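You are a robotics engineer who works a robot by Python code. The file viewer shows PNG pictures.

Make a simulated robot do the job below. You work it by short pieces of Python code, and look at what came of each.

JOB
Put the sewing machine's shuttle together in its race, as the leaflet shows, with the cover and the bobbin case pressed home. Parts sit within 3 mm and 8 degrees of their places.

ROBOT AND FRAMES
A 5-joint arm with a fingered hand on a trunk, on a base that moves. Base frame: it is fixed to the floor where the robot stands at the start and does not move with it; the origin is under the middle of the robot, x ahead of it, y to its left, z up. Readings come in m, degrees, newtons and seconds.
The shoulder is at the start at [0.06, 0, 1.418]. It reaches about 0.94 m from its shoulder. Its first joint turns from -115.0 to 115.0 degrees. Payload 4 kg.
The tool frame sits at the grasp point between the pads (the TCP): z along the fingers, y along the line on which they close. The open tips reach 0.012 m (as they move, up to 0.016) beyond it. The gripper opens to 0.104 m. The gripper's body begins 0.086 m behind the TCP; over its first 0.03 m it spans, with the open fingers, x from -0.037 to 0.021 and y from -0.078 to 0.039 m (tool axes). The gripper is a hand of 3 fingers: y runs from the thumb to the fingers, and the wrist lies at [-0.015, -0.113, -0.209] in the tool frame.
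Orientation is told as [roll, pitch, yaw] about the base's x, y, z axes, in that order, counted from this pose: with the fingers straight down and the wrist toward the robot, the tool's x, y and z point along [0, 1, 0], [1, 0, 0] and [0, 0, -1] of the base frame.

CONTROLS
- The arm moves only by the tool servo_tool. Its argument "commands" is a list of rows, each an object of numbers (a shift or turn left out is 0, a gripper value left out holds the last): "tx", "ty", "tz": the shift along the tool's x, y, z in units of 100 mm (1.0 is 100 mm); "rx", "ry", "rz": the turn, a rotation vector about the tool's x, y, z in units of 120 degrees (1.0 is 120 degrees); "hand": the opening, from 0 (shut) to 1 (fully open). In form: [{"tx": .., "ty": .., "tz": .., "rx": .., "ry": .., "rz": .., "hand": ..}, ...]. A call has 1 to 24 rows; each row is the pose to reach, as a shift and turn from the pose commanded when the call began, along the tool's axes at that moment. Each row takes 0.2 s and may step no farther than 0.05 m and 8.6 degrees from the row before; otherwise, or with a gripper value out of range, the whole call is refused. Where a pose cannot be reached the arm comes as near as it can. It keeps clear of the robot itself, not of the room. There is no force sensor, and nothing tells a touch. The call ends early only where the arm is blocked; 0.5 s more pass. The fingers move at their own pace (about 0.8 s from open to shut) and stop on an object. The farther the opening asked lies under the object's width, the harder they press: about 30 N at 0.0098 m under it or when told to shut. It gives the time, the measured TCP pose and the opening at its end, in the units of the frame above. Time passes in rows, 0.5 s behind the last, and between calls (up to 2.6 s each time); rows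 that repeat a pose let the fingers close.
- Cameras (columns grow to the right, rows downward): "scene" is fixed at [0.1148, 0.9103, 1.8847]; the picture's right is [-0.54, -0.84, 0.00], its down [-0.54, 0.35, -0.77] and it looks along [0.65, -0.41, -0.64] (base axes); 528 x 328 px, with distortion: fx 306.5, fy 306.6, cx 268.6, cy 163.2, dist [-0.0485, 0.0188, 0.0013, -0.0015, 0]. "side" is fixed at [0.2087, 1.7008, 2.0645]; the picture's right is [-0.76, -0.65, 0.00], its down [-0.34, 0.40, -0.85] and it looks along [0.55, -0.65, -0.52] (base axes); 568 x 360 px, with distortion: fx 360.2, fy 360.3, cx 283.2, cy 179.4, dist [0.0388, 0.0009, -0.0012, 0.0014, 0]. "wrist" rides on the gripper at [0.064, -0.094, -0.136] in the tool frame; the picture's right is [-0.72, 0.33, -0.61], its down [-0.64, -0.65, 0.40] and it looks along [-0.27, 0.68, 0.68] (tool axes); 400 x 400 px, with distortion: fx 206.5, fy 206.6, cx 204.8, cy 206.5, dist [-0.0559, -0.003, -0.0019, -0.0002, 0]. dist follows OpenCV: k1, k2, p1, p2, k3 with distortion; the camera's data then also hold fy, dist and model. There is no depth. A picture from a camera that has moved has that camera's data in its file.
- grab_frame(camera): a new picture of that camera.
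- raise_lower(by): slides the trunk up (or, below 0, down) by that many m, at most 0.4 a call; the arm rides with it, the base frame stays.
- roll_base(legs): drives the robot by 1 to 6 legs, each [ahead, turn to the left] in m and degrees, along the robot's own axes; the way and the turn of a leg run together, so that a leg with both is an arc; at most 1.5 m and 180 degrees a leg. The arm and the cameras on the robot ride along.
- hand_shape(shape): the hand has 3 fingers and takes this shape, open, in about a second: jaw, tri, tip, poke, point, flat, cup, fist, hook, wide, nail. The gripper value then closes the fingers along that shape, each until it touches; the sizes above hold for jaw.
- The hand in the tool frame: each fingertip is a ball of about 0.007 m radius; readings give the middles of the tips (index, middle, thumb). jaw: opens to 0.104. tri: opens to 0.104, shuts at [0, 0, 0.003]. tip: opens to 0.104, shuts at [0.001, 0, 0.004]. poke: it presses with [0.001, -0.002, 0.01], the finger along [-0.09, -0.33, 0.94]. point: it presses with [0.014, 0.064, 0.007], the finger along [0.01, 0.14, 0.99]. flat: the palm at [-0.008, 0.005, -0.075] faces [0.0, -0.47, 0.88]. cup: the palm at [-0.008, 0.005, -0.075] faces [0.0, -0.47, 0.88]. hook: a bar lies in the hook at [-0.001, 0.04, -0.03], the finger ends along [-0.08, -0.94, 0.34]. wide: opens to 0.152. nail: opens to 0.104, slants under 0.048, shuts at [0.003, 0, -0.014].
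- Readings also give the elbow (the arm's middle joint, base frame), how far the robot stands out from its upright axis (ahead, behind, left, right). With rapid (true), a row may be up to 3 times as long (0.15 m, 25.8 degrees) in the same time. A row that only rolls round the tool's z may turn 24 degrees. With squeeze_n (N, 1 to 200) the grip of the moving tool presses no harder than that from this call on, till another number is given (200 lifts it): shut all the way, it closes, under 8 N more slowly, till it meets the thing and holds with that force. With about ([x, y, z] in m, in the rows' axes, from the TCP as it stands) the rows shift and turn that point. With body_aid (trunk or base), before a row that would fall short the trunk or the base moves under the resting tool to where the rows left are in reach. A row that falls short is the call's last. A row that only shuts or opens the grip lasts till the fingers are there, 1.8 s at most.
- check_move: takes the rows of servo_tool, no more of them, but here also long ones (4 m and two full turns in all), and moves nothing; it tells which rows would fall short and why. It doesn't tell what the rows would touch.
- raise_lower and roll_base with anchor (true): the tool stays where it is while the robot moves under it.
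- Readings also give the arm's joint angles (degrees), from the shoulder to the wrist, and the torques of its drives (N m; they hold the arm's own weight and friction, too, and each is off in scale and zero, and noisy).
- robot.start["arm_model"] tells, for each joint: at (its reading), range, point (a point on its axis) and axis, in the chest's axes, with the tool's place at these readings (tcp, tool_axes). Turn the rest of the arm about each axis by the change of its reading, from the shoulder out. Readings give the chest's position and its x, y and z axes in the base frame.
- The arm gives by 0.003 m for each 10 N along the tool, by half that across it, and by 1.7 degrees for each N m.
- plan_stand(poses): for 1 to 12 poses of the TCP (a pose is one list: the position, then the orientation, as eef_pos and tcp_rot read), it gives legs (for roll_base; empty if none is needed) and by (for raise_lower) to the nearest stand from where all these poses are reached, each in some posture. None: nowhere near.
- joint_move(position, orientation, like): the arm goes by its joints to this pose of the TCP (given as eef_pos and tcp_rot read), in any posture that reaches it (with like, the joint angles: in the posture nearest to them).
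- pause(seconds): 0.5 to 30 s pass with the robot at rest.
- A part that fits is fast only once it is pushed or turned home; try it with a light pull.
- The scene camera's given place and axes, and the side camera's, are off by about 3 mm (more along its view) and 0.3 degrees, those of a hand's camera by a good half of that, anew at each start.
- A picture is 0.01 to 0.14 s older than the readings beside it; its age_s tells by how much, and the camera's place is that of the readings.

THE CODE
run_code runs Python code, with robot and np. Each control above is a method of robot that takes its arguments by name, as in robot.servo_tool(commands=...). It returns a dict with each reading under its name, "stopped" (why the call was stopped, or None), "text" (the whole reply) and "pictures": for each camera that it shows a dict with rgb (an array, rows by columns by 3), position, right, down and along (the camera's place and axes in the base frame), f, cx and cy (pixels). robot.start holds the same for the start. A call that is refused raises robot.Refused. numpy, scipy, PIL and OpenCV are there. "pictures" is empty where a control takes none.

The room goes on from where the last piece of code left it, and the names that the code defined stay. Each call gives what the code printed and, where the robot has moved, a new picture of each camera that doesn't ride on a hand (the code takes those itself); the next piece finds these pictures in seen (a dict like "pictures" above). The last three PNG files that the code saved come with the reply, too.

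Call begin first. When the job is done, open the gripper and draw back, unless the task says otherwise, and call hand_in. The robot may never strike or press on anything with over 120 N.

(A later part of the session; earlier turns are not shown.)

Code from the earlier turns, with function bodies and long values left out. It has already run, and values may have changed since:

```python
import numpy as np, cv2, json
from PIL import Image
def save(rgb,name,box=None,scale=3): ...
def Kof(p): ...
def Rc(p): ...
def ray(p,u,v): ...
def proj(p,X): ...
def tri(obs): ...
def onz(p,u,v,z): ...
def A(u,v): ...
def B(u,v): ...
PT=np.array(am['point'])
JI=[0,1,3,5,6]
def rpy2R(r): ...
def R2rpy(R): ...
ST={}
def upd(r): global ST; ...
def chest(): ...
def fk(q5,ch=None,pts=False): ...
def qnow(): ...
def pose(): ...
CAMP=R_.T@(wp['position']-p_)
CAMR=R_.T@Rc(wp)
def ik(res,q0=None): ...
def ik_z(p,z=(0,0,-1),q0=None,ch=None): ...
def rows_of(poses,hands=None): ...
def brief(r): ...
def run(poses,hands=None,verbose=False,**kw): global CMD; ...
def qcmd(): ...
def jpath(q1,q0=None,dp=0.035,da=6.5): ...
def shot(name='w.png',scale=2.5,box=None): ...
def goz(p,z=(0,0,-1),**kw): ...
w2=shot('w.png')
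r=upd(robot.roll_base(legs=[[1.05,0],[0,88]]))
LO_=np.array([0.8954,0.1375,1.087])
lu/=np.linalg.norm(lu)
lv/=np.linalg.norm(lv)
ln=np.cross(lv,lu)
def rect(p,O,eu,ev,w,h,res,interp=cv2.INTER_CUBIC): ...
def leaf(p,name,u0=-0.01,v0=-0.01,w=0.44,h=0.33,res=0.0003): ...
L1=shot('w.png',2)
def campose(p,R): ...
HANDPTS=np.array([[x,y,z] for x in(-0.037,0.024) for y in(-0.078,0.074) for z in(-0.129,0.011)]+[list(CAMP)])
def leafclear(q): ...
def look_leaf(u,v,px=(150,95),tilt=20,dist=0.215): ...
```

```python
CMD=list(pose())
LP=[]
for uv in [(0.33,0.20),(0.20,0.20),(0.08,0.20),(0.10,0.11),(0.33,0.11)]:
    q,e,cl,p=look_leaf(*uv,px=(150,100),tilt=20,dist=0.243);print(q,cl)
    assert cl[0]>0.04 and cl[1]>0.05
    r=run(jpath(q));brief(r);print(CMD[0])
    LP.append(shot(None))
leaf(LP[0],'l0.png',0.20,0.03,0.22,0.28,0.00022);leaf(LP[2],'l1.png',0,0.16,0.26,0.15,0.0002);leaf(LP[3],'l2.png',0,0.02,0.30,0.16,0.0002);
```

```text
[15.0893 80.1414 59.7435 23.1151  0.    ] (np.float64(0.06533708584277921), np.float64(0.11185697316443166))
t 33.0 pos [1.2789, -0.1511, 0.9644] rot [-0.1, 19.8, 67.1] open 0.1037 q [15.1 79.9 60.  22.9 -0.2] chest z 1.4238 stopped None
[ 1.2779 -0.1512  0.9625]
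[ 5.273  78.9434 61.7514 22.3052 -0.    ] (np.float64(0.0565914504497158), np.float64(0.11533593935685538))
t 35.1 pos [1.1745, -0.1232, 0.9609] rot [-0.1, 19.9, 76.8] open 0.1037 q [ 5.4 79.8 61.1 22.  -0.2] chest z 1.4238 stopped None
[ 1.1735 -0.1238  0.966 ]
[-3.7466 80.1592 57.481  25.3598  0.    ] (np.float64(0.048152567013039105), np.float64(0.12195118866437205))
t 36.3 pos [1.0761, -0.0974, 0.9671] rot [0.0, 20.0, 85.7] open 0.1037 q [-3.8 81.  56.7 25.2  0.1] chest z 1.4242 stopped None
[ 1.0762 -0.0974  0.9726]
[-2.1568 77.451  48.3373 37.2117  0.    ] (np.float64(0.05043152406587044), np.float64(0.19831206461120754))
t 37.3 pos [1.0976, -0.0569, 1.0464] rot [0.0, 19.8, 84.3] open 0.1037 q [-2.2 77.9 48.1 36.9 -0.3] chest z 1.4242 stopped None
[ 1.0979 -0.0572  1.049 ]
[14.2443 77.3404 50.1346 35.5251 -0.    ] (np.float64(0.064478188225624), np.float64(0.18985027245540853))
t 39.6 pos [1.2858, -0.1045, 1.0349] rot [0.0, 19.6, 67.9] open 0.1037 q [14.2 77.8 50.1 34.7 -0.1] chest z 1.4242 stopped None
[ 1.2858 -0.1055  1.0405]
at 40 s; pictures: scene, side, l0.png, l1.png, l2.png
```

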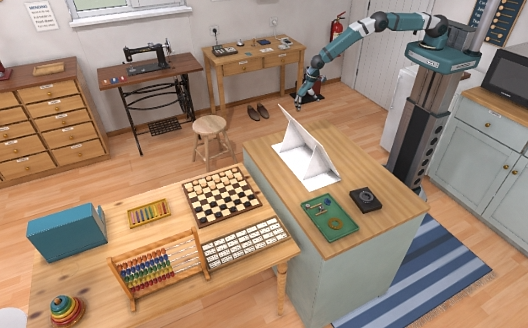

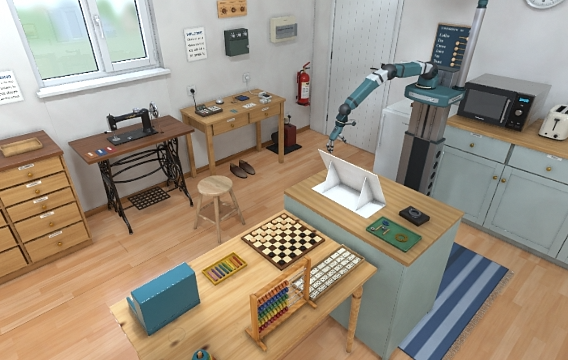

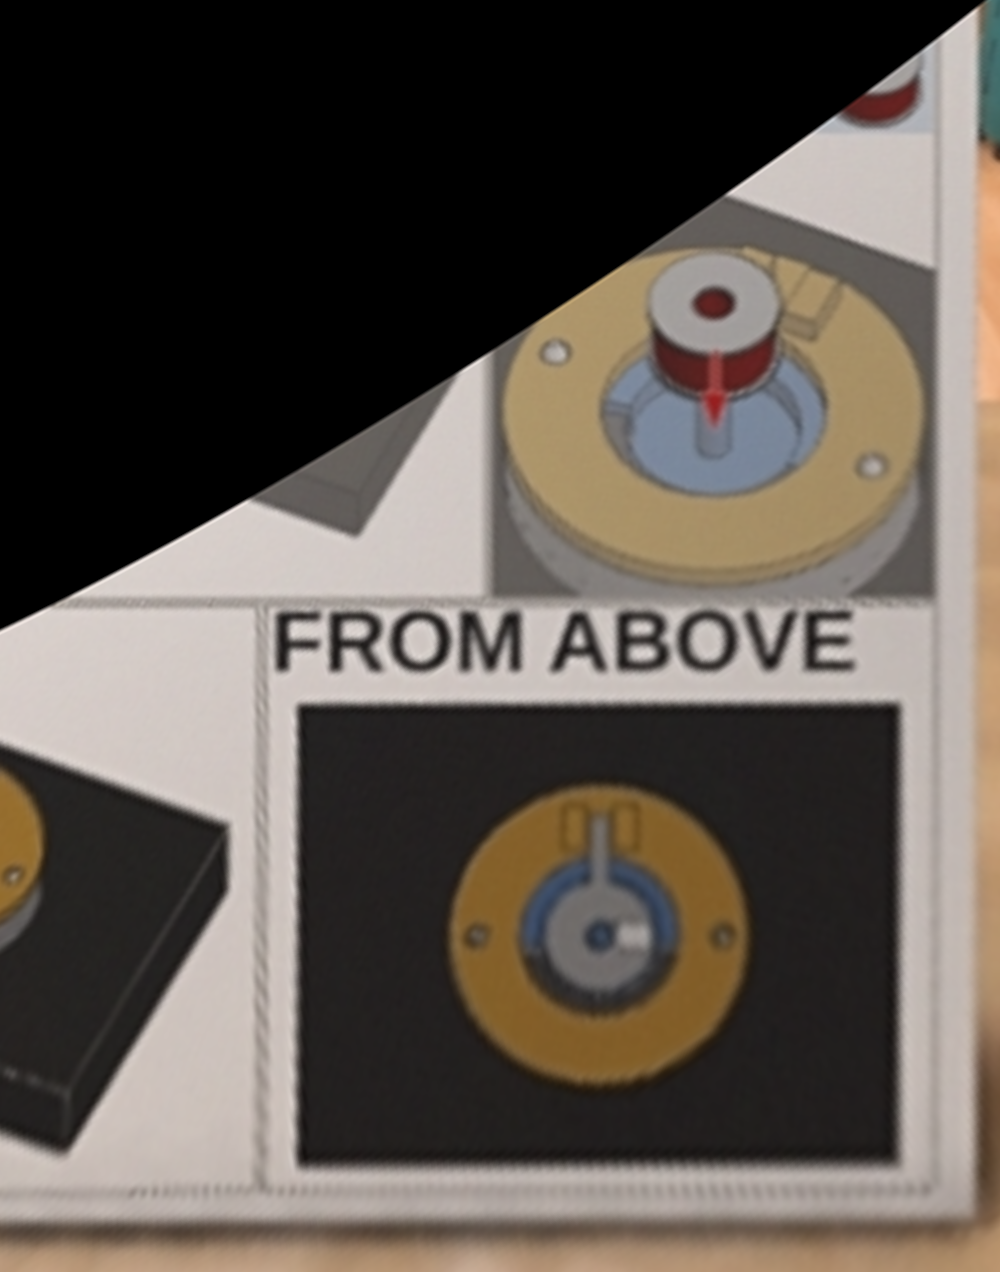

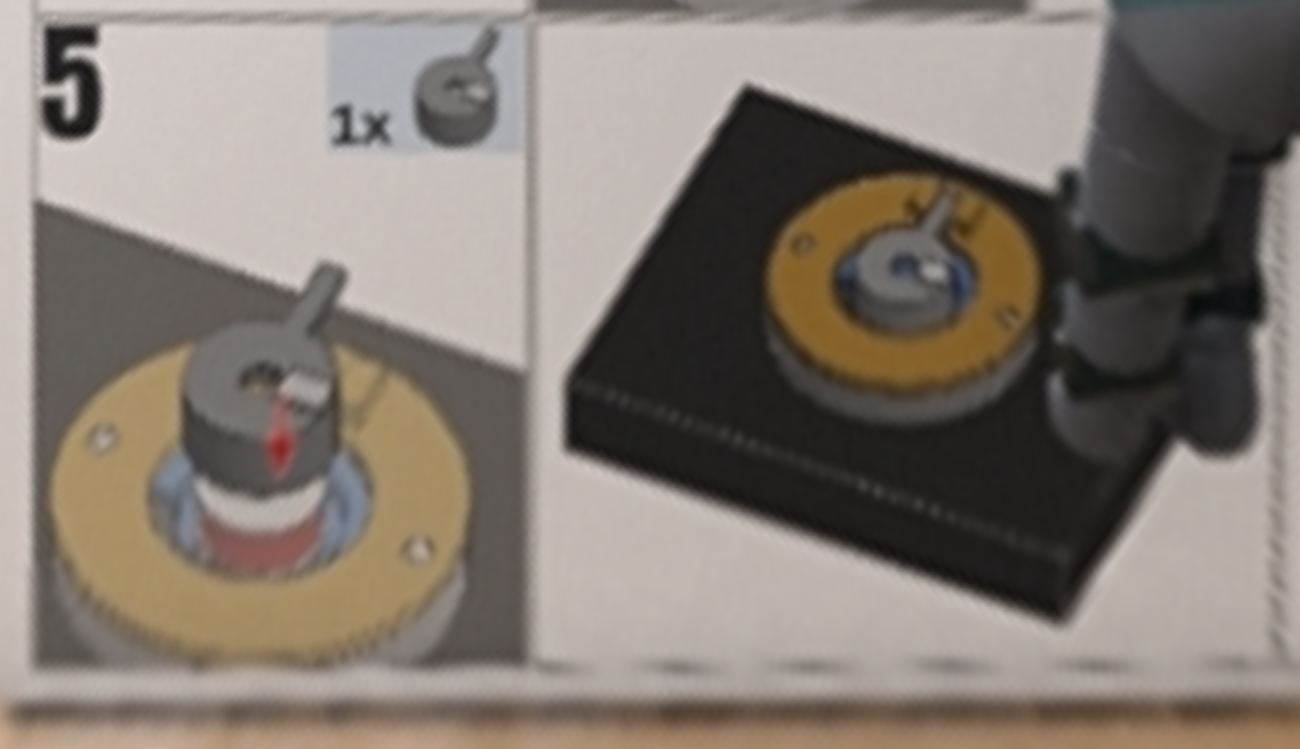

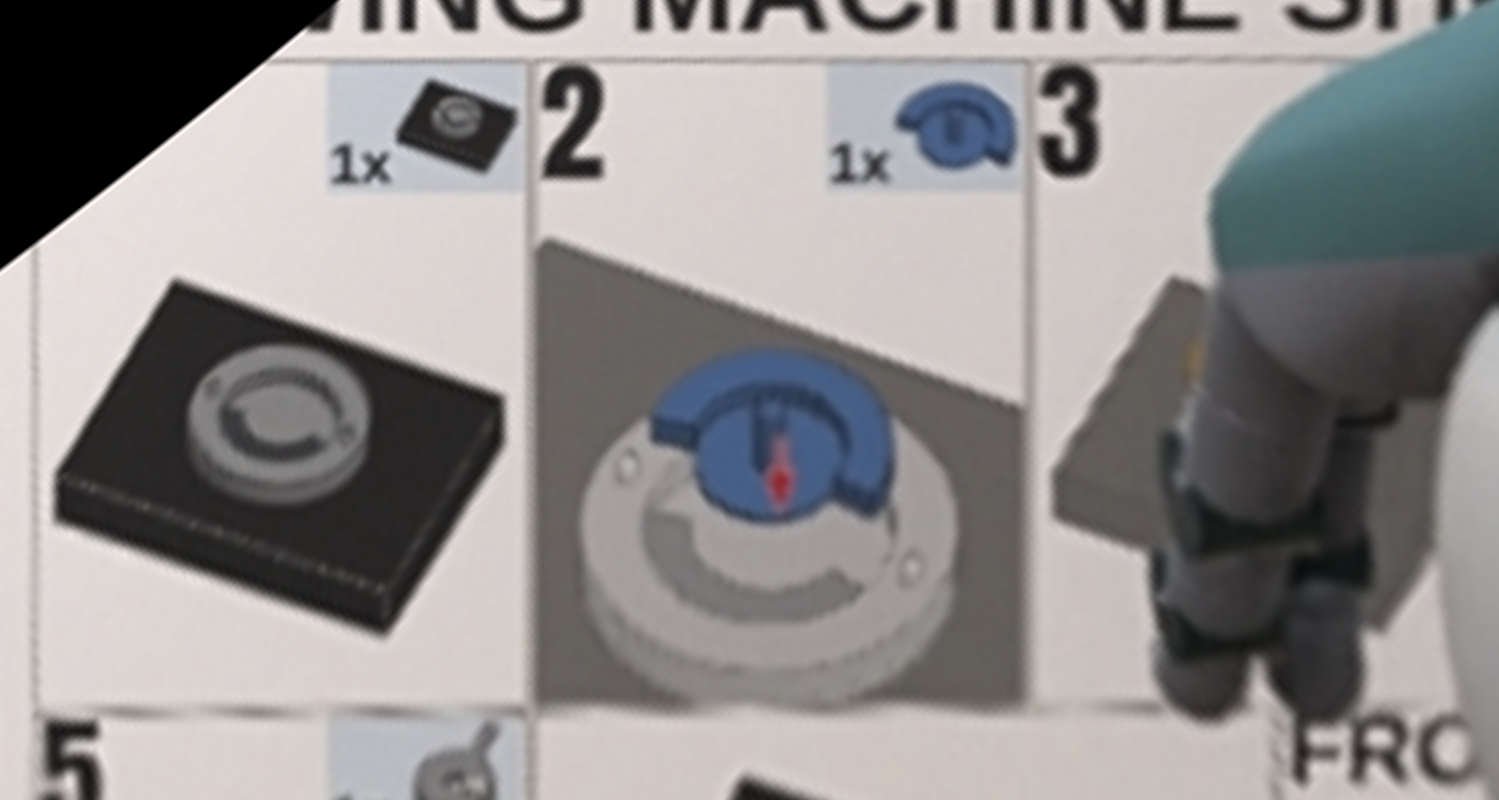

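```python
leaf(LP[4],'l0.png',0.19,0.02,0.23,0.16,0.0002)
EX=np.array([1.,0,0]);EY=np.array([0,1.,0]);EZ=np.array([0,0,1.])
def top(p,c,z,size=0.08,res=0.0001,name=None,grid=0.01,h=None):
    h=h or size
    O=np.array([c[0]-size/2,c[1]+h/2,z]);im=rect(p,O,EX,-EY,size,h,res).copy()
    if grid:
        for gx in np.arange(np.ceil(O[0]/grid),(O[0]+size)/grid)*grid:
            u=int((gx-O[0])/res);cv2.line(im,(u,0),(u,10),(255,255,0),1);cv2.putText(im,'%.3f'%gx,(u-20,24),0,0.42,(255,255,0),1)
        for gy in np.arange(np.ceil((O[1]-h)/grid),O[1]/grid)*grid:
            v=int((O[1]-gy)/res);cv2.line(im,(0,v),(10,v),(255,255,0),1);cv2.putText(im,'%.3f'%gy,(12,v+4),0,0.42,(255,255,0),1)
    if name: Image.fromarray(im).save(name)
    return im
top(w2,(0.74,0.2),0.822,0.3,0.00025,'t.png',0.02,0.2)
goz((1.10,-0.28,1.05))
```

```text
t 42.7 pos [1.1005, -0.2795, 1.041] rot [-0.1, -0.3, 80.9] open 0.1037 q [  0.8  52.2 124.7 -34.3   0.1] chest z 1.4239 stopped None
at 43 s; pictures: scene, side, l0.png, t.png
```

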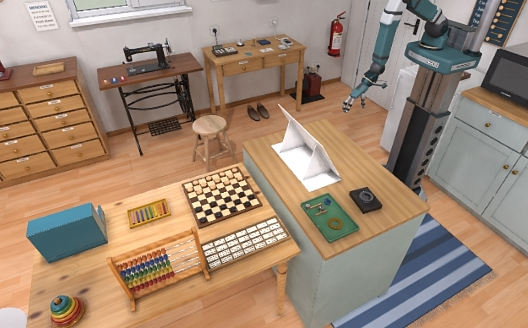

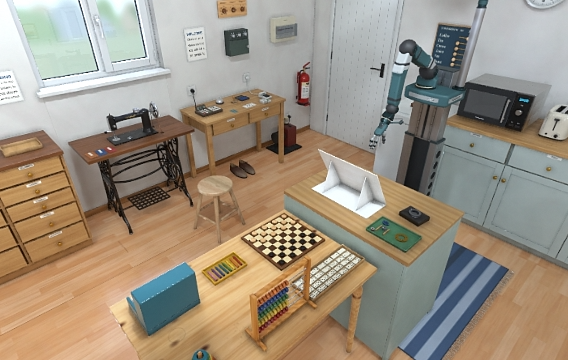

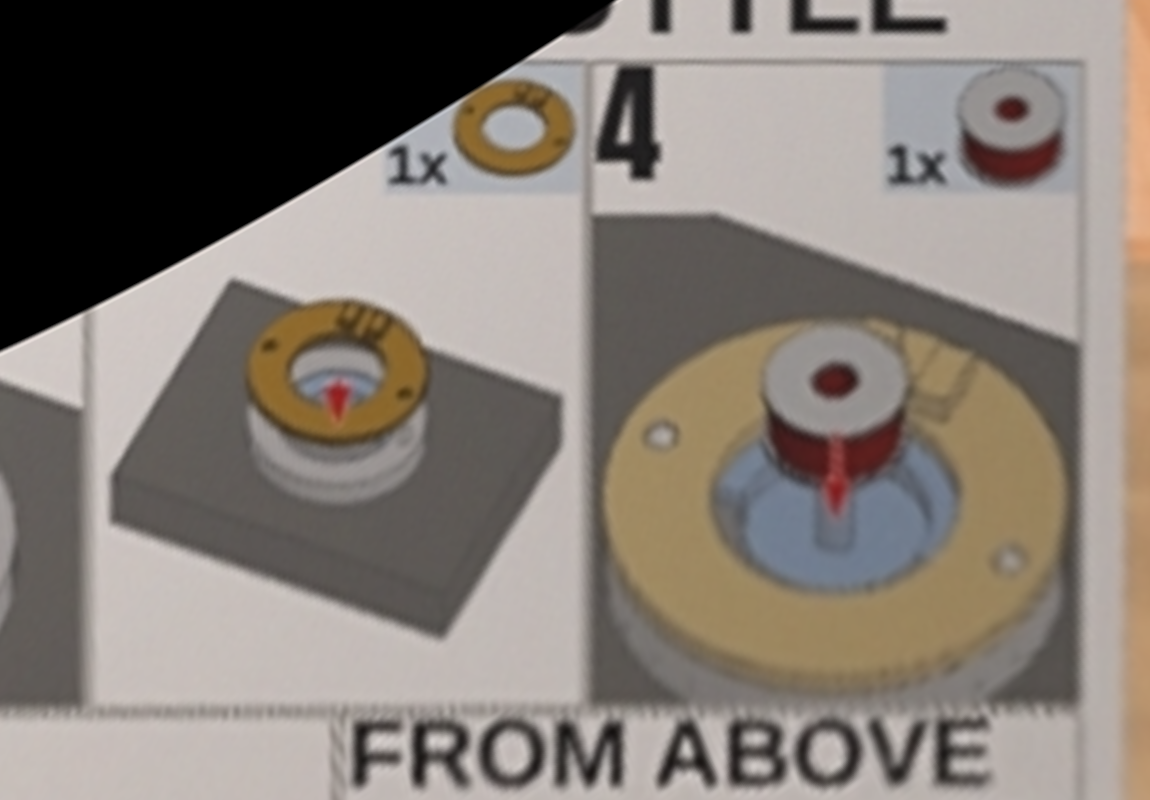

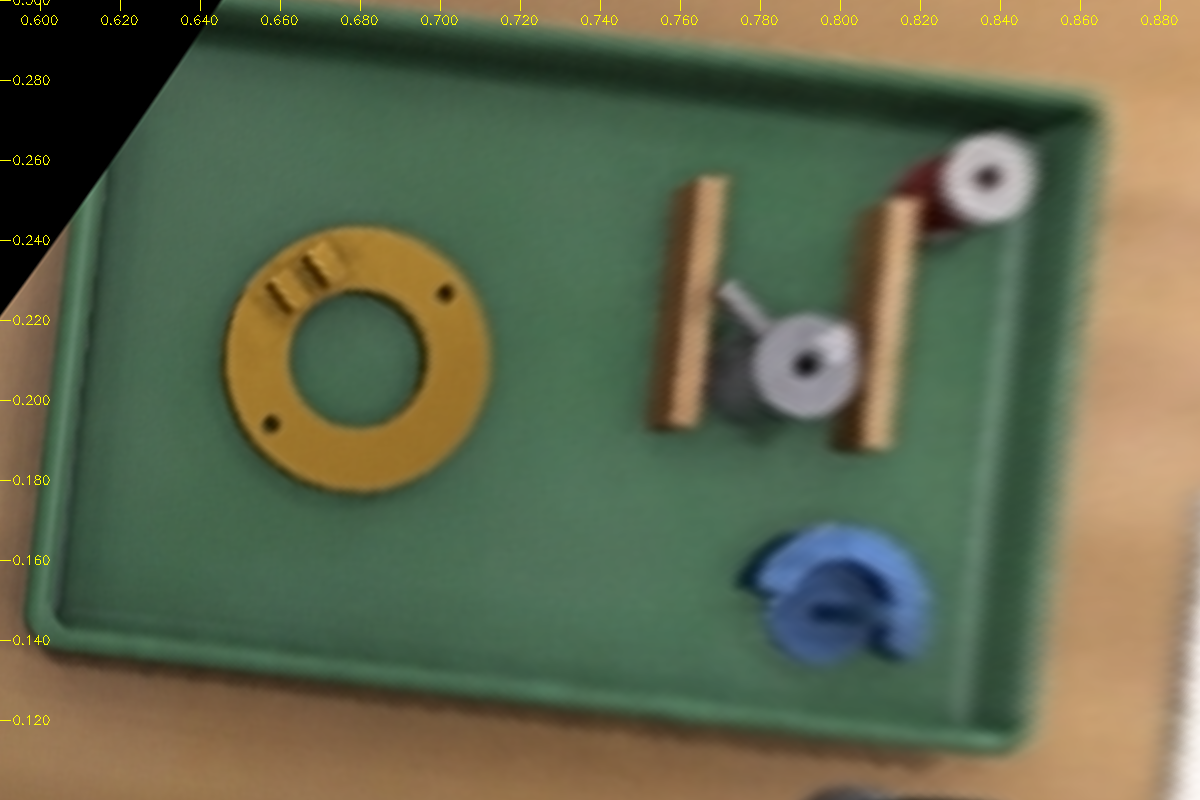

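```python
CMD=list(pose())
goz((1.095,-0.36,1.04))
r=upd(robot.roll_base(legs=[[0,78],[0.32,0],[0,-76]]));print(r['text'])
CMD=list(pose())
w3=shot('w.png',2.5)
```

```text
t 43.8 pos [1.0944, -0.361, 1.0429] rot [-0.1, 0.0, 80.2] open 0.1037 q [  1.9  51.2 138.  -46.3  -0.1] chest z 1.4239 stopped None
time: 52.6
eef_pos: [0.7813, -0.2499, 1.0422]
tcp_rot: [-0.1, 0.1, 81.4]
opening: 0.1037
shape: jaw
fingertips: [[0.0053, 0.0575, 0.0037], [-0.0105, 0.0593, 0.0044], [-0.0003, -0.059, 0.002]]
joint angles: [1.9, 51.3, 0.0, 137.9, 0.0, -46.3, -0.1]
joint torques: [-0.02, -16.58, 0.39, -0.31, 0.05, -0.9, 0.01]
elbow: [0.7842, -0.3436, 1.6001]
trunk travel left (down, up): [-0.931, 0.059]
robot x, y, heading: [0.7345, -0.6894, 83.2]
stands out: [0.518, 0.286, 0.326, 0.326]
chest position: [0.7304, -0.6893, 1.4249]
chest axes: [[0.118, 0.993, 0.0], [-0.993, 0.118, -0.0003], [-0.0003, 0.0, 1.0]]
at 53 s; pictures: scene, side, w.png
```

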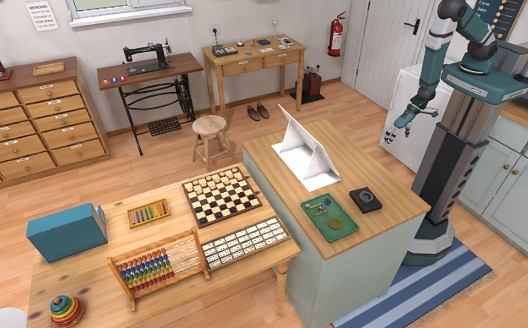

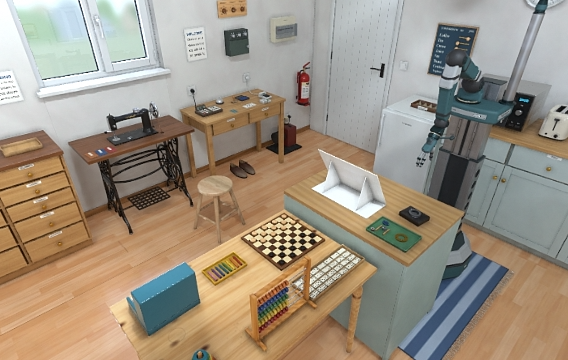

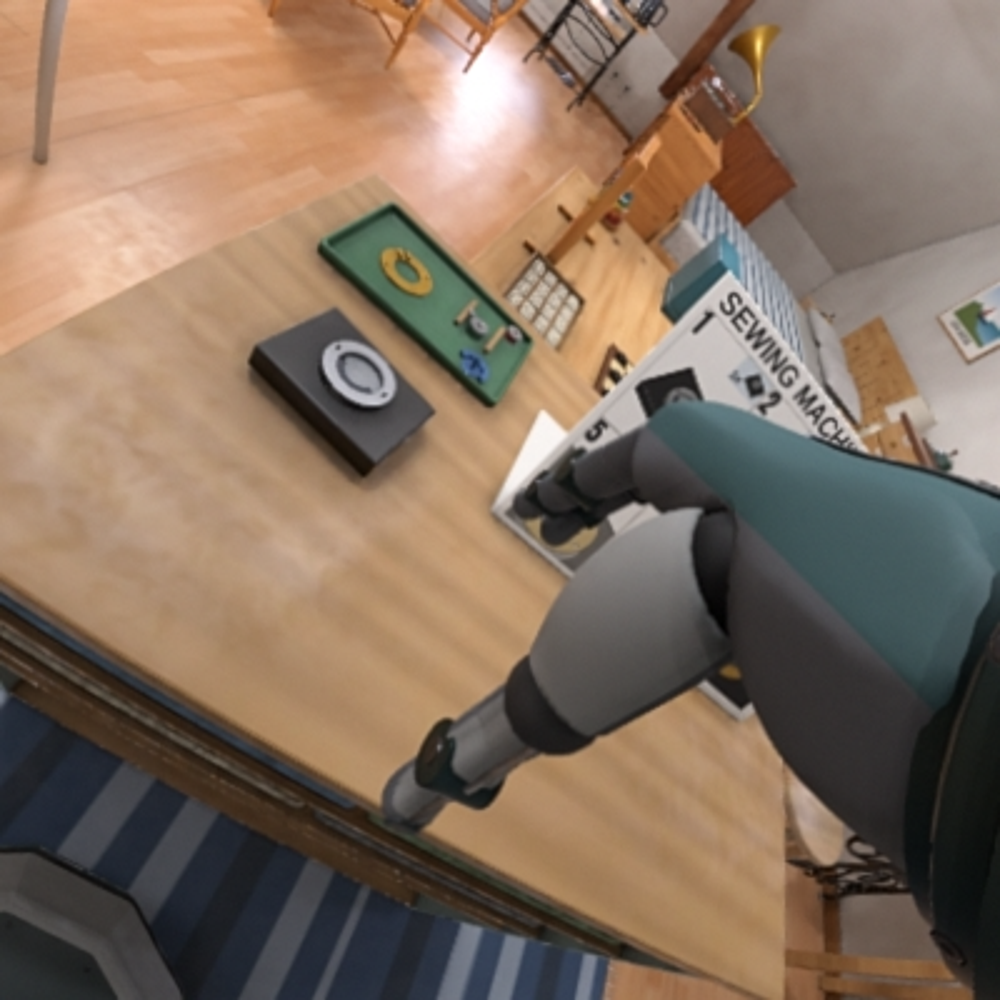

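```python
goz((0.74,-0.12,0.99))
r=upd(robot.raise_lower(by=-0.22,anchor=True));print(r['text'])
CMD=list(pose())
VW=[]
def view(tag=None,name=None):
    w=shot(name);w['tcp']=pose();w['q']=qnow();w['tag']=tag;w['ft']=np.array(ST['fingertips']);VW.append(w);return w
goz((0.76,-0.03,0.90));a=view('race','w.png');print(CMD[0])
top(a,(0.707,-0.003),0.85,0.16,0.00016,'t.png',0.01);
```

```text
t 54.2 pos [0.7408, -0.1215, 0.994] rot [0.1, 0.0, 87.8] open 0.1037 q [ -4.7  61.9 111.5 -30.4   0.2] chest z 1.4249 stopped None
time: 56.8
eef_pos: [0.7407, -0.1216, 0.9949]
tcp_rot: [0.1, 0.0, 87.8]
opening: 0.1037
shape: jaw
fingertips: [[0.0053, 0.0575, 0.0037], [-0.0105, 0.0593, 0.0044], [-0.0003, -0.059, 0.002]]
joint angles: [-4.7, 61.1, 0.0, 112.1, 0.0, -30.2, 0.2]
joint torques: [-0.25, -21.55, -0.07, -2.48, 0.03, -1.0, 0.12]
elbow: [0.75, -0.3146, 1.5451]
out of reach, approached as far as the arm can: row 1
trunk travel left (down, up): [-0.928, 0.062]
robot x, y, heading: [0.7345, -0.6894, 83.3]
stands out: [0.642, 0.286, 0.326, 0.326]
chest position: [0.731, -0.6886, 1.4214]
chest axes: [[0.117, 0.9931, -0.0001], [-0.9931, 0.117, -0.0001], [-0.0001, 0.0001, 1.0]]
t 58.4 pos [0.76, -0.0305, 0.9065] rot [-0.2, 0.1, 86.7] open 0.1037 q [ -3.2  80.4  81.4 -18.5  -0.3] chest z 1.4214 stopped None
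[ 0.76 -0.03  0.9 ]
at 58 s; pictures: scene, side, w.png, t.png
```

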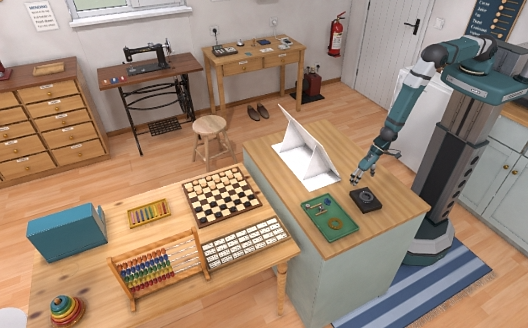

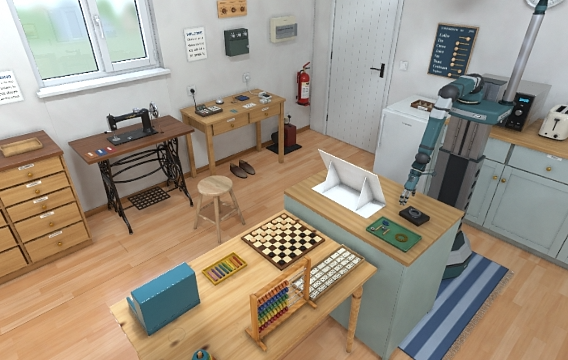

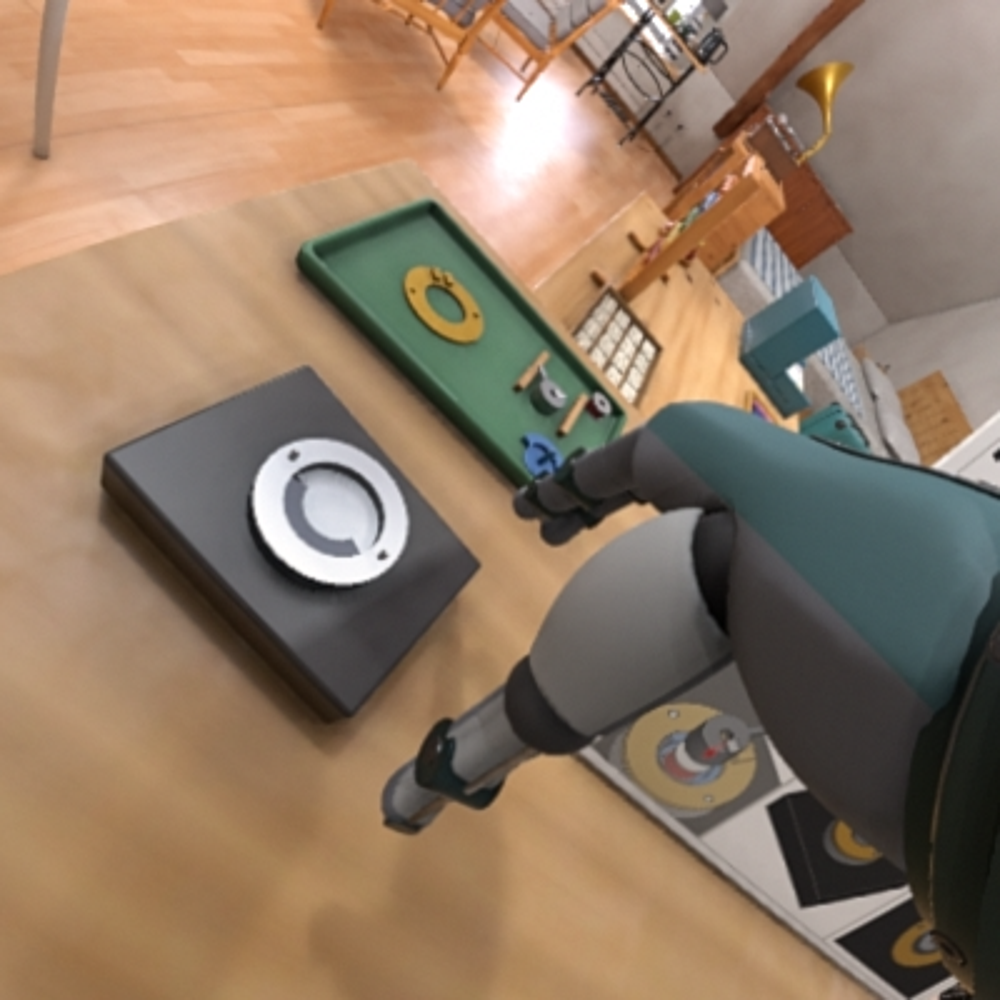

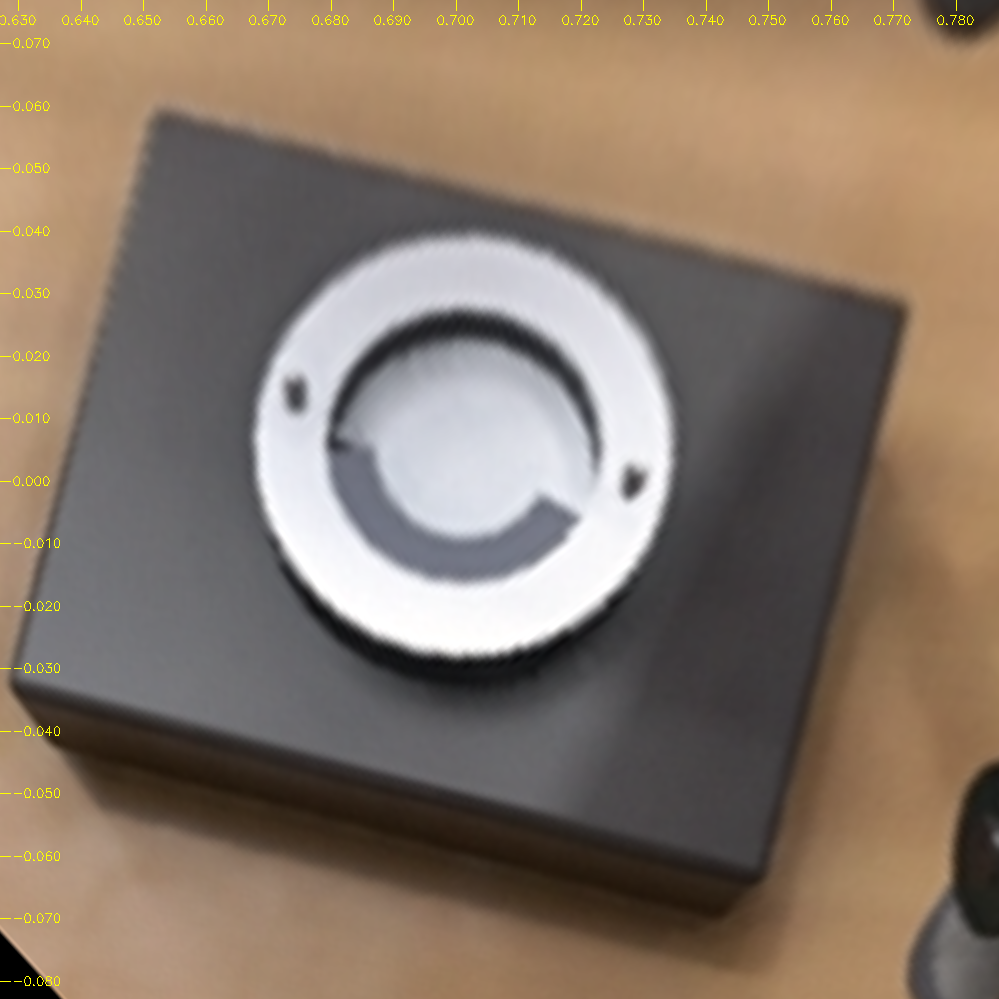

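```python
def line(p1,z=(0,0,-1),step=0.02,n=None):
    p0=CMD[0];z0=CMD[1][:,2];p1=np.array(p1,float);z=np.array(z,float);z/=np.linalg.norm(z)
    n=n or max(1,int(np.ceil(np.linalg.norm(p1-p0)/step)),int(np.ceil(np.degrees(np.arccos(np.clip(z0@z,-1,1)))/4)))
    q=qcmd();P=[]
    for i in range(1,n+1):
        q,e=ik_z(p0+(p1-p0)*i/n,z0+(z-z0)*i/n,q);assert e<5e-4,(q,e);P.append(fk(q))
    return P
def rep(tag=''):
    p,R=pose();print(tag,'cmd',CMD[0],'meas',p,'err mm',np.round((p-CMD[0])*1000,1),'rot',ST['tcp_rot'],'tq',np.array(ST['joint torques'])[JI],'t',ST['time'])
rep()
upd(robot.pause(seconds=3));rep('pause')
for dz in [0,0.002,0.002,0.002,0.01,0.01,-0.002,-0.002,-0.002,-0.01,0.03]:
    run(line(CMD[0]+[0,0,dz]));rep(dz)
```

```text
cmd [ 0.76 -0.03  0.9 ] meas [ 0.76   -0.0305  0.9065] err mm [ 0.  -0.5  6.5] rot [-0.2, 0.1, 86.7] tq [ -0.38 -23.38  -3.5   -1.     0.08] t 58.4
pause cmd [ 0.76 -0.03  0.9 ] meas [ 0.7599 -0.0304  0.9065] err mm [-0.1 -0.4  6.5] rot [-0.2, 0.1, 86.7] tq [ -0.31 -22.88  -3.34  -0.85   0.08] t 61.4
0 cmd [ 0.76 -0.03  0.9 ] meas [ 0.7599 -0.0304  0.9065] err mm [-0.1 -0.4  6.5] rot [-0.2, 0.1, 86.7] tq [ -0.19 -22.97  -3.77  -0.9    0.13] t 61.7
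0.002 cmd [ 0.76  -0.03   0.902] meas [ 0.7609 -0.0305  0.9076] err mm [ 0.9 -0.5  5.6] rot [-0.1, 0.1, 86.7] tq [ -0.19 -23.33  -3.4   -0.83   0.04] t 62.3
0.002 cmd [ 0.76  -0.03   0.904] meas [ 0.7612 -0.0303  0.9089] err mm [ 1.2 -0.3  4.9] rot [-0.1, 0.1, 86.7] tq [ -0.22 -23.16  -3.16  -0.8    0.14] t 62.9
0.002 cmd [ 0.76  -0.03   0.906] meas [ 0.7611 -0.0298  0.9114] err mm [1.1 0.2 5.4] rot [-0.2, 0.1, 86.7] tq [ -0.15 -23.31  -4.11  -0.73   0.05] t 63.3
0.01 cmd [ 0.76  -0.03   0.916] meas [ 0.7611 -0.0297  0.9226] err mm [1.1 0.3 6.6] rot [-0.1, 0.1, 86.7] tq [ -0.74 -23.32  -3.38  -0.78   0.11] t 64.0
0.01 cmd [ 0.76  -0.03   0.926] meas [ 0.7601 -0.0292  0.9319] err mm [0.1 0.8 5.9] rot [-0.1, 0.1, 86.7] tq [ -0.47 -23.84  -4.18  -0.8    0.05] t 64.5
-0.002 cmd [ 0.76  -0.03   0.924] meas [ 0.7593 -0.0291  0.9295] err mm [-0.7  0.9  5.5] rot [-0.1, 0.1, 86.7] tq [ -0.29 -23.01  -3.64  -0.98   0.13] t 65.0
-0.002 cmd [ 0.76  -0.03   0.922] meas [ 0.7607 -0.029   0.9276] err mm [0.7 1.  5.6] rot [-0.1, 0.1, 86.7] tq [ -0.3  -23.1   -3.84  -0.98   0.06] t 65.5
-0.002 cmd [ 0.76 -0.03  0.92] meas [ 0.7614 -0.0289  0.9256] err mm [1.4 1.1 5.6] rot [-0.1, 0.1, 86.7] tq [ -0.32 -23.34  -3.75  -0.89   0.09] t 66.2
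-0.01 cmd [ 0.76 -0.03  0.91] meas [ 0.76   -0.0303  0.9158] err mm [ 0.  -0.3  5.8] rot [-0.1, 0.1, 86.7] tq [ -0.36 -23.32  -3.61  -0.99   0.06] t 66.8
0.03 cmd [ 0.76 -0.03  0.94] meas [ 0.7603 -0.0286  0.9434] err mm [0.3 1.4 3.4] rot [-0.2, 0.0, 86.7] tq [ -0.18 -22.52  -3.54  -0.8    0.1 ] t 67.7
at 68 s; pictures: scene, side
```

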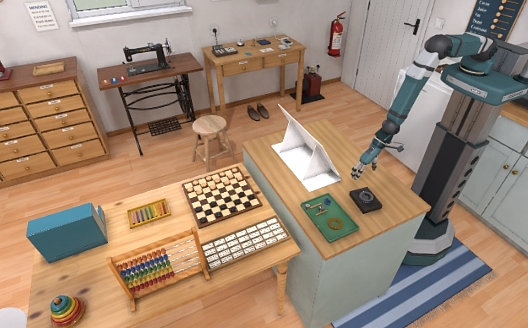

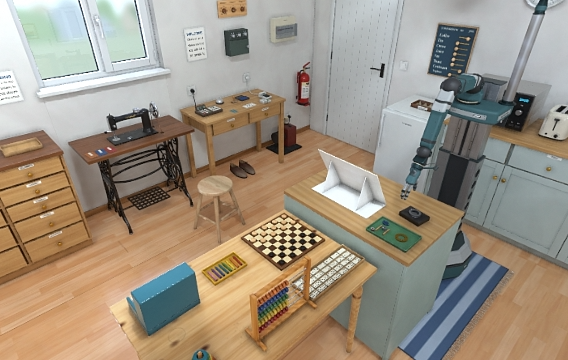

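```python
def sync():
    global CMD
    p,R=pose();q,e=ik_z(p,R[:,2]);CMD=list(fk(q))
sync()
goz((0.74,-0.08,1.16))
r=upd(robot.raise_lower(by=-0.22));brief(r);sync()
def goc(p,z=(0,0,-1),tol=0.0012,it=2,step=0.03):
    """go straight, then re-base on the reading if it is off"""
    global CMD
    p=np.array(p,float)
    run(line(p,z,step))
    for i in range(it):
        e=pose()[0]-p
        if np.linalg.norm(e)<tol: break
        q,_=ik_z(pose()[0],z);CMD=list(fk(q));run(line(p,z))
def zdir(p,pitch=0,side=0):
    c,C=chest();sh=c+C@PT[1];d=np.array(p)-sh;d[2]=0;d/=np.linalg.norm(d);l=np.cross(EZ,d)
    z=-EZ+np.tan(np.radians(pitch))*d+np.tan(np.radians(side))*l;return z/np.linalg.norm(z)
for p,pi,si in [((0.76,0.06,0.885),0,0),((0.71,0.0,0.885),0,0),((0.78,0.02,0.90),-25,0),((0.70,0.05,0.89),-20,20),((0.76,-0.02,0.89),0,-25),((0.72,-0.09,0.87),10,0),((0.70,-0.03,0.96),0,0)]:
    q,e=ik_z(np.array(p),zdir(p,pi,si));print(p,q,round(e,4))
```

```text
t 69.6 pos [0.7391, -0.0823, 1.1606] rot [0.5, -0.2, 87.8] open 0.1037 q [ -5.1  37.6 114.8  -9.6   0.6] chest z 1.4214 stopped None
t 72.5 pos [0.7375, -0.0812, 0.9416] rot [0.3, 0.0, 88.0] open 0.1037 q [ -5.1  37.7 114.7  -9.4   0.7] chest z 1.2024 stopped None
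(0.76, 0.06, 0.885) [-3.6926 60.8743 77.5899  4.533   0.0014] 0.0
(0.71, 0.0, 0.885) [-7.9429 53.7313 93.7078 -4.4419  0.0008] 0.0
(0.78, 0.02, 0.9) [-1.8018 65.7176 58.8172 43.4602 -0.8976] 0.0
(0.7, 0.05, 0.89) [-7.3495 70.7377 50.8948 46.2799 30.8418] 0.0
(0.76, -0.02, 0.89) [ -6.0302  52.7743  90.713    8.9025 -44.5912] 0.0
(0.72, -0.09, 0.87) [ -7.0575  49.355  118.4905 -34.8434   0.4716] 0.0
(0.7, -0.03, 0.96) [ -8.9551  40.8795 103.2036  -1.0859   0.0006] 0.0
at 73 s; pictures: scene, side
```

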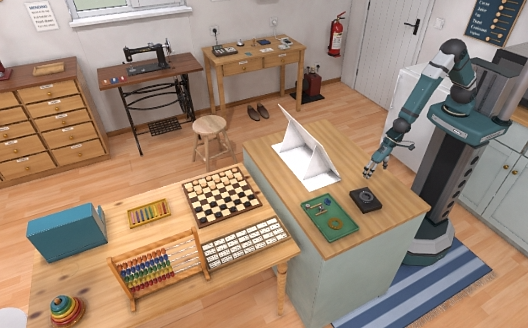

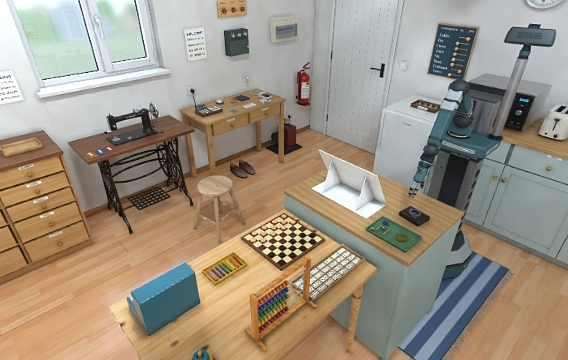

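```python
def grip(h,n=1,**kw):
    r=run([tuple(CMD)]*n,[h]*n,**kw);return r
goc((0.72,-0.14,0.93))
ims=[]
for sh in ['tip','tri','nail']:
    upd(robot.hand_shape(shape=sh))
    row=[]
    for h in [0.25,0.04]:
        grip(h,2);print(sh,h,ST['opening'],ST['fingertips'])
        w=shot(None);im=cv2.resize(w['rgb'][150:330,130:310],None,fx=3,fy=3,interpolation=cv2.INTER_CUBIC)
        p,R=pose()
        for f in ST['fingertips']:
            u=(proj(w,p+R@np.array(f))[0]-[130,150]+.5)*3-.5;cv2.circle(im,(int(u[0]),int(u[1])),2,(255,0,0),-1);cv2.circle(im,(int(u[0]),int(u[1])),int(0.007/0.175*206*3),(255,0,0),1)
        row.append(im)
    ims.append(np.vstack(row))
Image.fromarray(np.hstack(ims)).save('h.png')
```

```text
tip 0.25 0.0234 [[0.0003, 0.0187, 0.0039], [-0.0083, -0.0045, -0.0469], [0.0006, -0.02, 0.0029]]
tip 0.04 0.0041 [[0.0009, 0.0098, 0.0044], [-0.0094, -0.0027, -0.0464], [-0.0002, -0.0097, 0.0029]]
tri 0.25 0.0267 [[0.0083, 0.0202, 0.0041], [-0.0079, 0.0193, 0.0038], [0.0, -0.0198, 0.0034]]
tri 0.04 0.0041 [[0.0074, 0.0097, 0.0031], [-0.0097, 0.0093, 0.0041], [0.0004, -0.0091, 0.0027]]
nail 0.25 0.0262 [[0.0018, 0.0203, -0.0145], [-0.0091, -0.0037, -0.0467], [0.0017, -0.0205, -0.015]]
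nail 0.04 0.0046 [[0.0042, 0.0093, -0.0142], [-0.0091, -0.0037, -0.0467], [0.0031, -0.0095, -0.0152]]
at 88 s; pictures: scene, side, h.png
```

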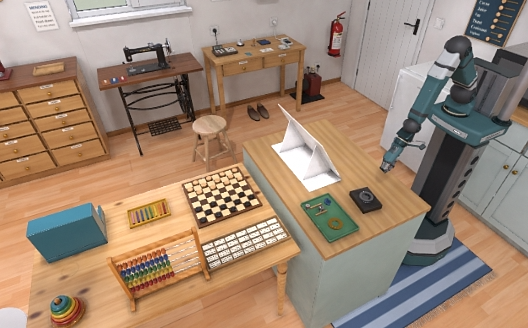

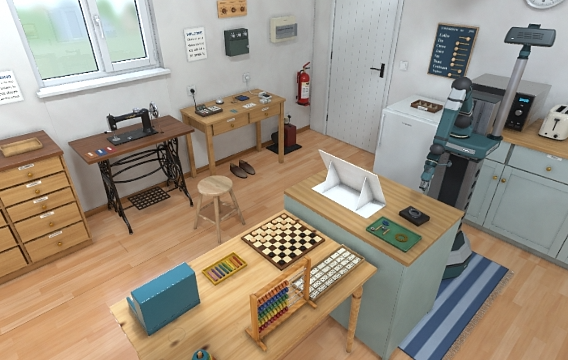

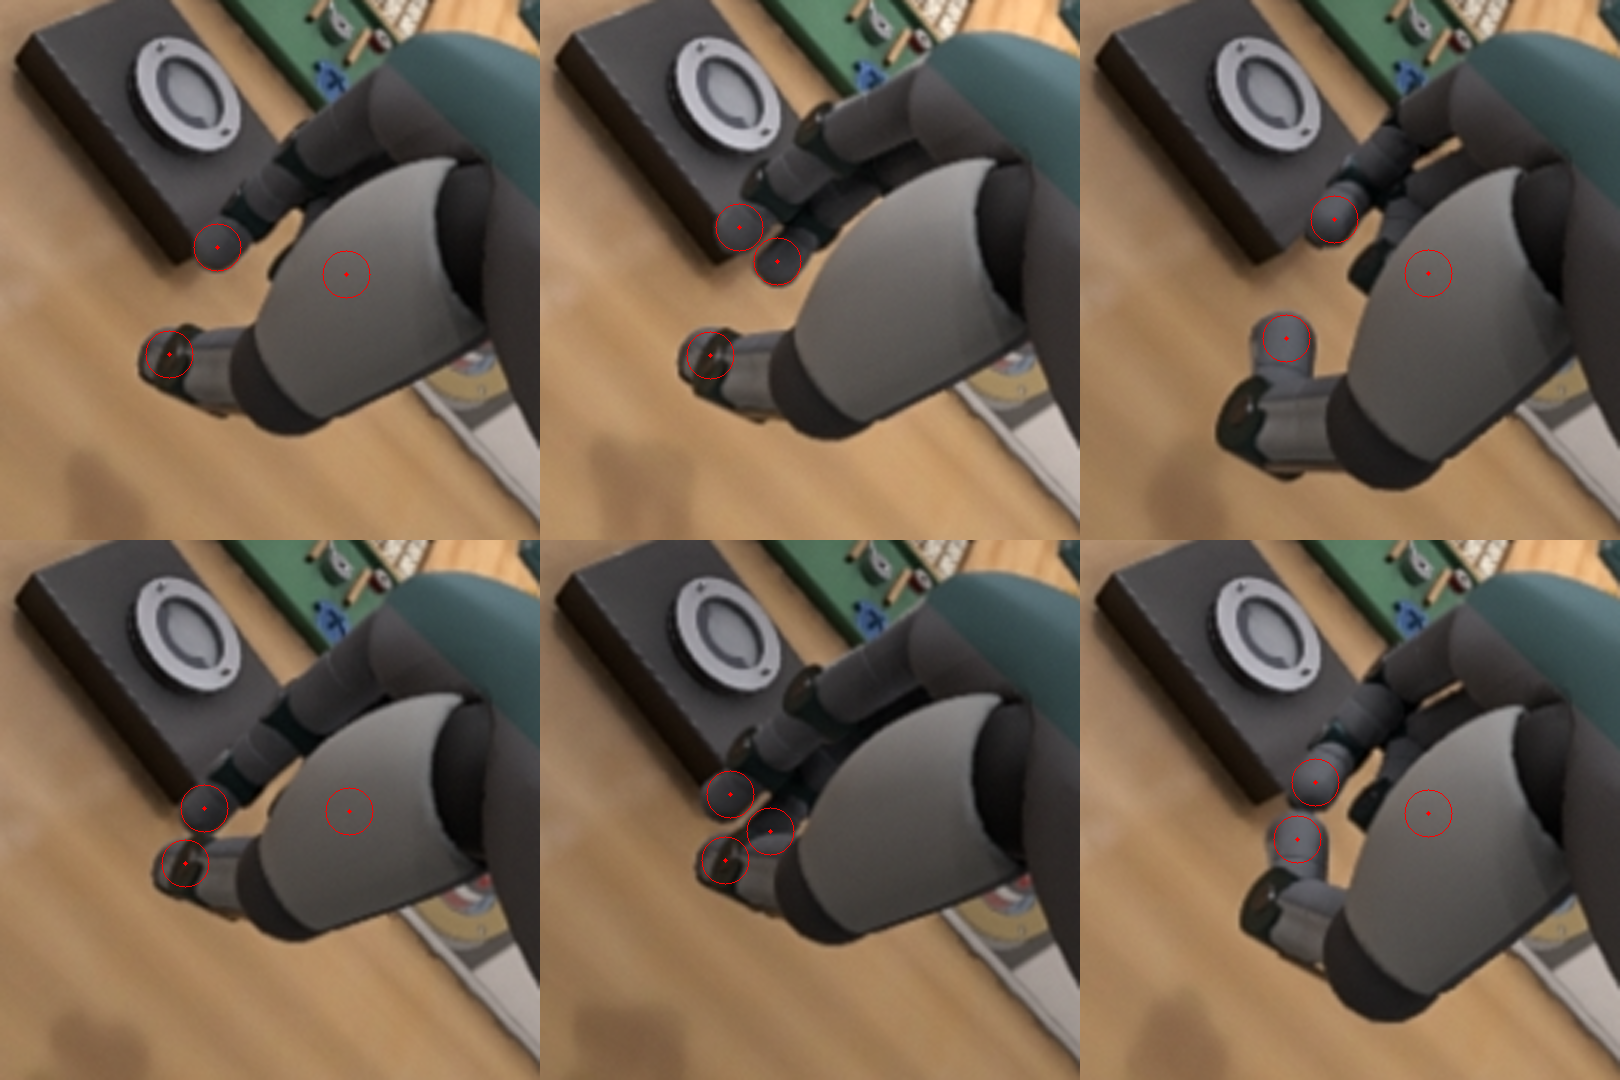

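```python
upd(robot.hand_shape(shape='tip'));grip(0.2,2)
VW=[]
def goq(p,pi=0,si=0):
    q,e=ik_z(np.array(p),zdir(p,pi,si));assert e<1e-3,(p,q,e)
    P=jpath(q);assert min(a[2] for a,b in P)>min(CMD[0][2],p[2])-0.012
    run(P);upd(robot.pause(seconds=0.5))
for p,pi,si in [((0.73,-0.08,0.89),10,0),((0.72,-0.02,0.895),0,0),((0.76,0.06,0.89),0,0),((0.78,0.02,0.90),-25,0),((0.72,0.05,0.90),-20,20),((0.76,-0.02,0.90),0,-20),((0.73,-0.03,0.96),0,0)]:
    sync();goq(p,pi,si);view('race');rep()
def sheet(vs,c,z,size,res,name,cols=4,grid=0.01):
    ims=[top(v,c,z,size,res,None,grid) for v in vs]
    while len(ims)%cols: ims.append(ims[0]*0)
    Image.fromarray(np.vstack([np.hstack(ims[i:i+cols]) for i in range(0,len(ims),cols)])).save(name)
sheet(VW,(0.701,0.005),0.85,0.09,0.0002,'s.png')
Image.fromarray(np.vstack([np.hstack([v['rgb'] for v in VW[:4]]),np.hstack([v['rgb'] for v in VW[3:7]])])).save('s2.png')
```

```text
cmd [ 0.73 -0.08  0.89] meas [ 0.7312 -0.0795  0.8887] err mm [ 1.2  0.5 -1.3] rot [0.5, -9.8, 88.6] tq [ -0.25 -19.29  -3.56  -1.01   0.11] t 92.6
 cmd [ 0.72  -0.02   0.895] meas [ 0.7194 -0.0213  0.8953] err mm [-0.6 -1.3  0.3] rot [0.0, -0.1, 90.5] tq [ -0.48 -21.3   -4.29  -0.89   0.06] t 94.1
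 cmd [0.76 0.06 0.89] meas [0.7581 0.0601 0.8887] err mm [-1.9  0.1 -1.3] rot [-0.2, -0.2, 87.5] tq [ -0.02 -24.28  -5.19  -0.97   0.04] t 95.7
 cmd [0.78 0.02 0.9 ] meas [0.7797 0.0224 0.9013] err mm [-0.3  2.4  1.3] rot [-0.3, 25.2, 85.8] tq [ -0.26 -25.4   -6.13  -0.39   0.03] t 97.4
 cmd [0.72 0.05 0.9 ] meas [0.7204 0.0487 0.9004] err mm [ 0.4 -1.3  0.4] rot [7.0, 26.4, 61.3] tq [ -0.51 -26.06  -6.17  -0.38  -0.05] t 99.4
 cmd [ 0.76 -0.02  0.9 ] meas [ 0.7606 -0.0196  0.9012] err mm [0.6 0.4 1.2] rot [-17.7, 9.7, 116.3] tq [ -0.19 -21.48  -4.89  -0.61   0.16] t 102.7
 cmd [ 0.73 -0.03  0.96] meas [ 0.729  -0.0293  0.9595] err mm [-1.   0.7 -0.5] rot [-0.1, -0.1, 89.5] tq [ -0.15 -19.56  -5.19  -0.83   0.06] t 104.7
at 105 s; pictures: scene, side, s.png, s2.png
```

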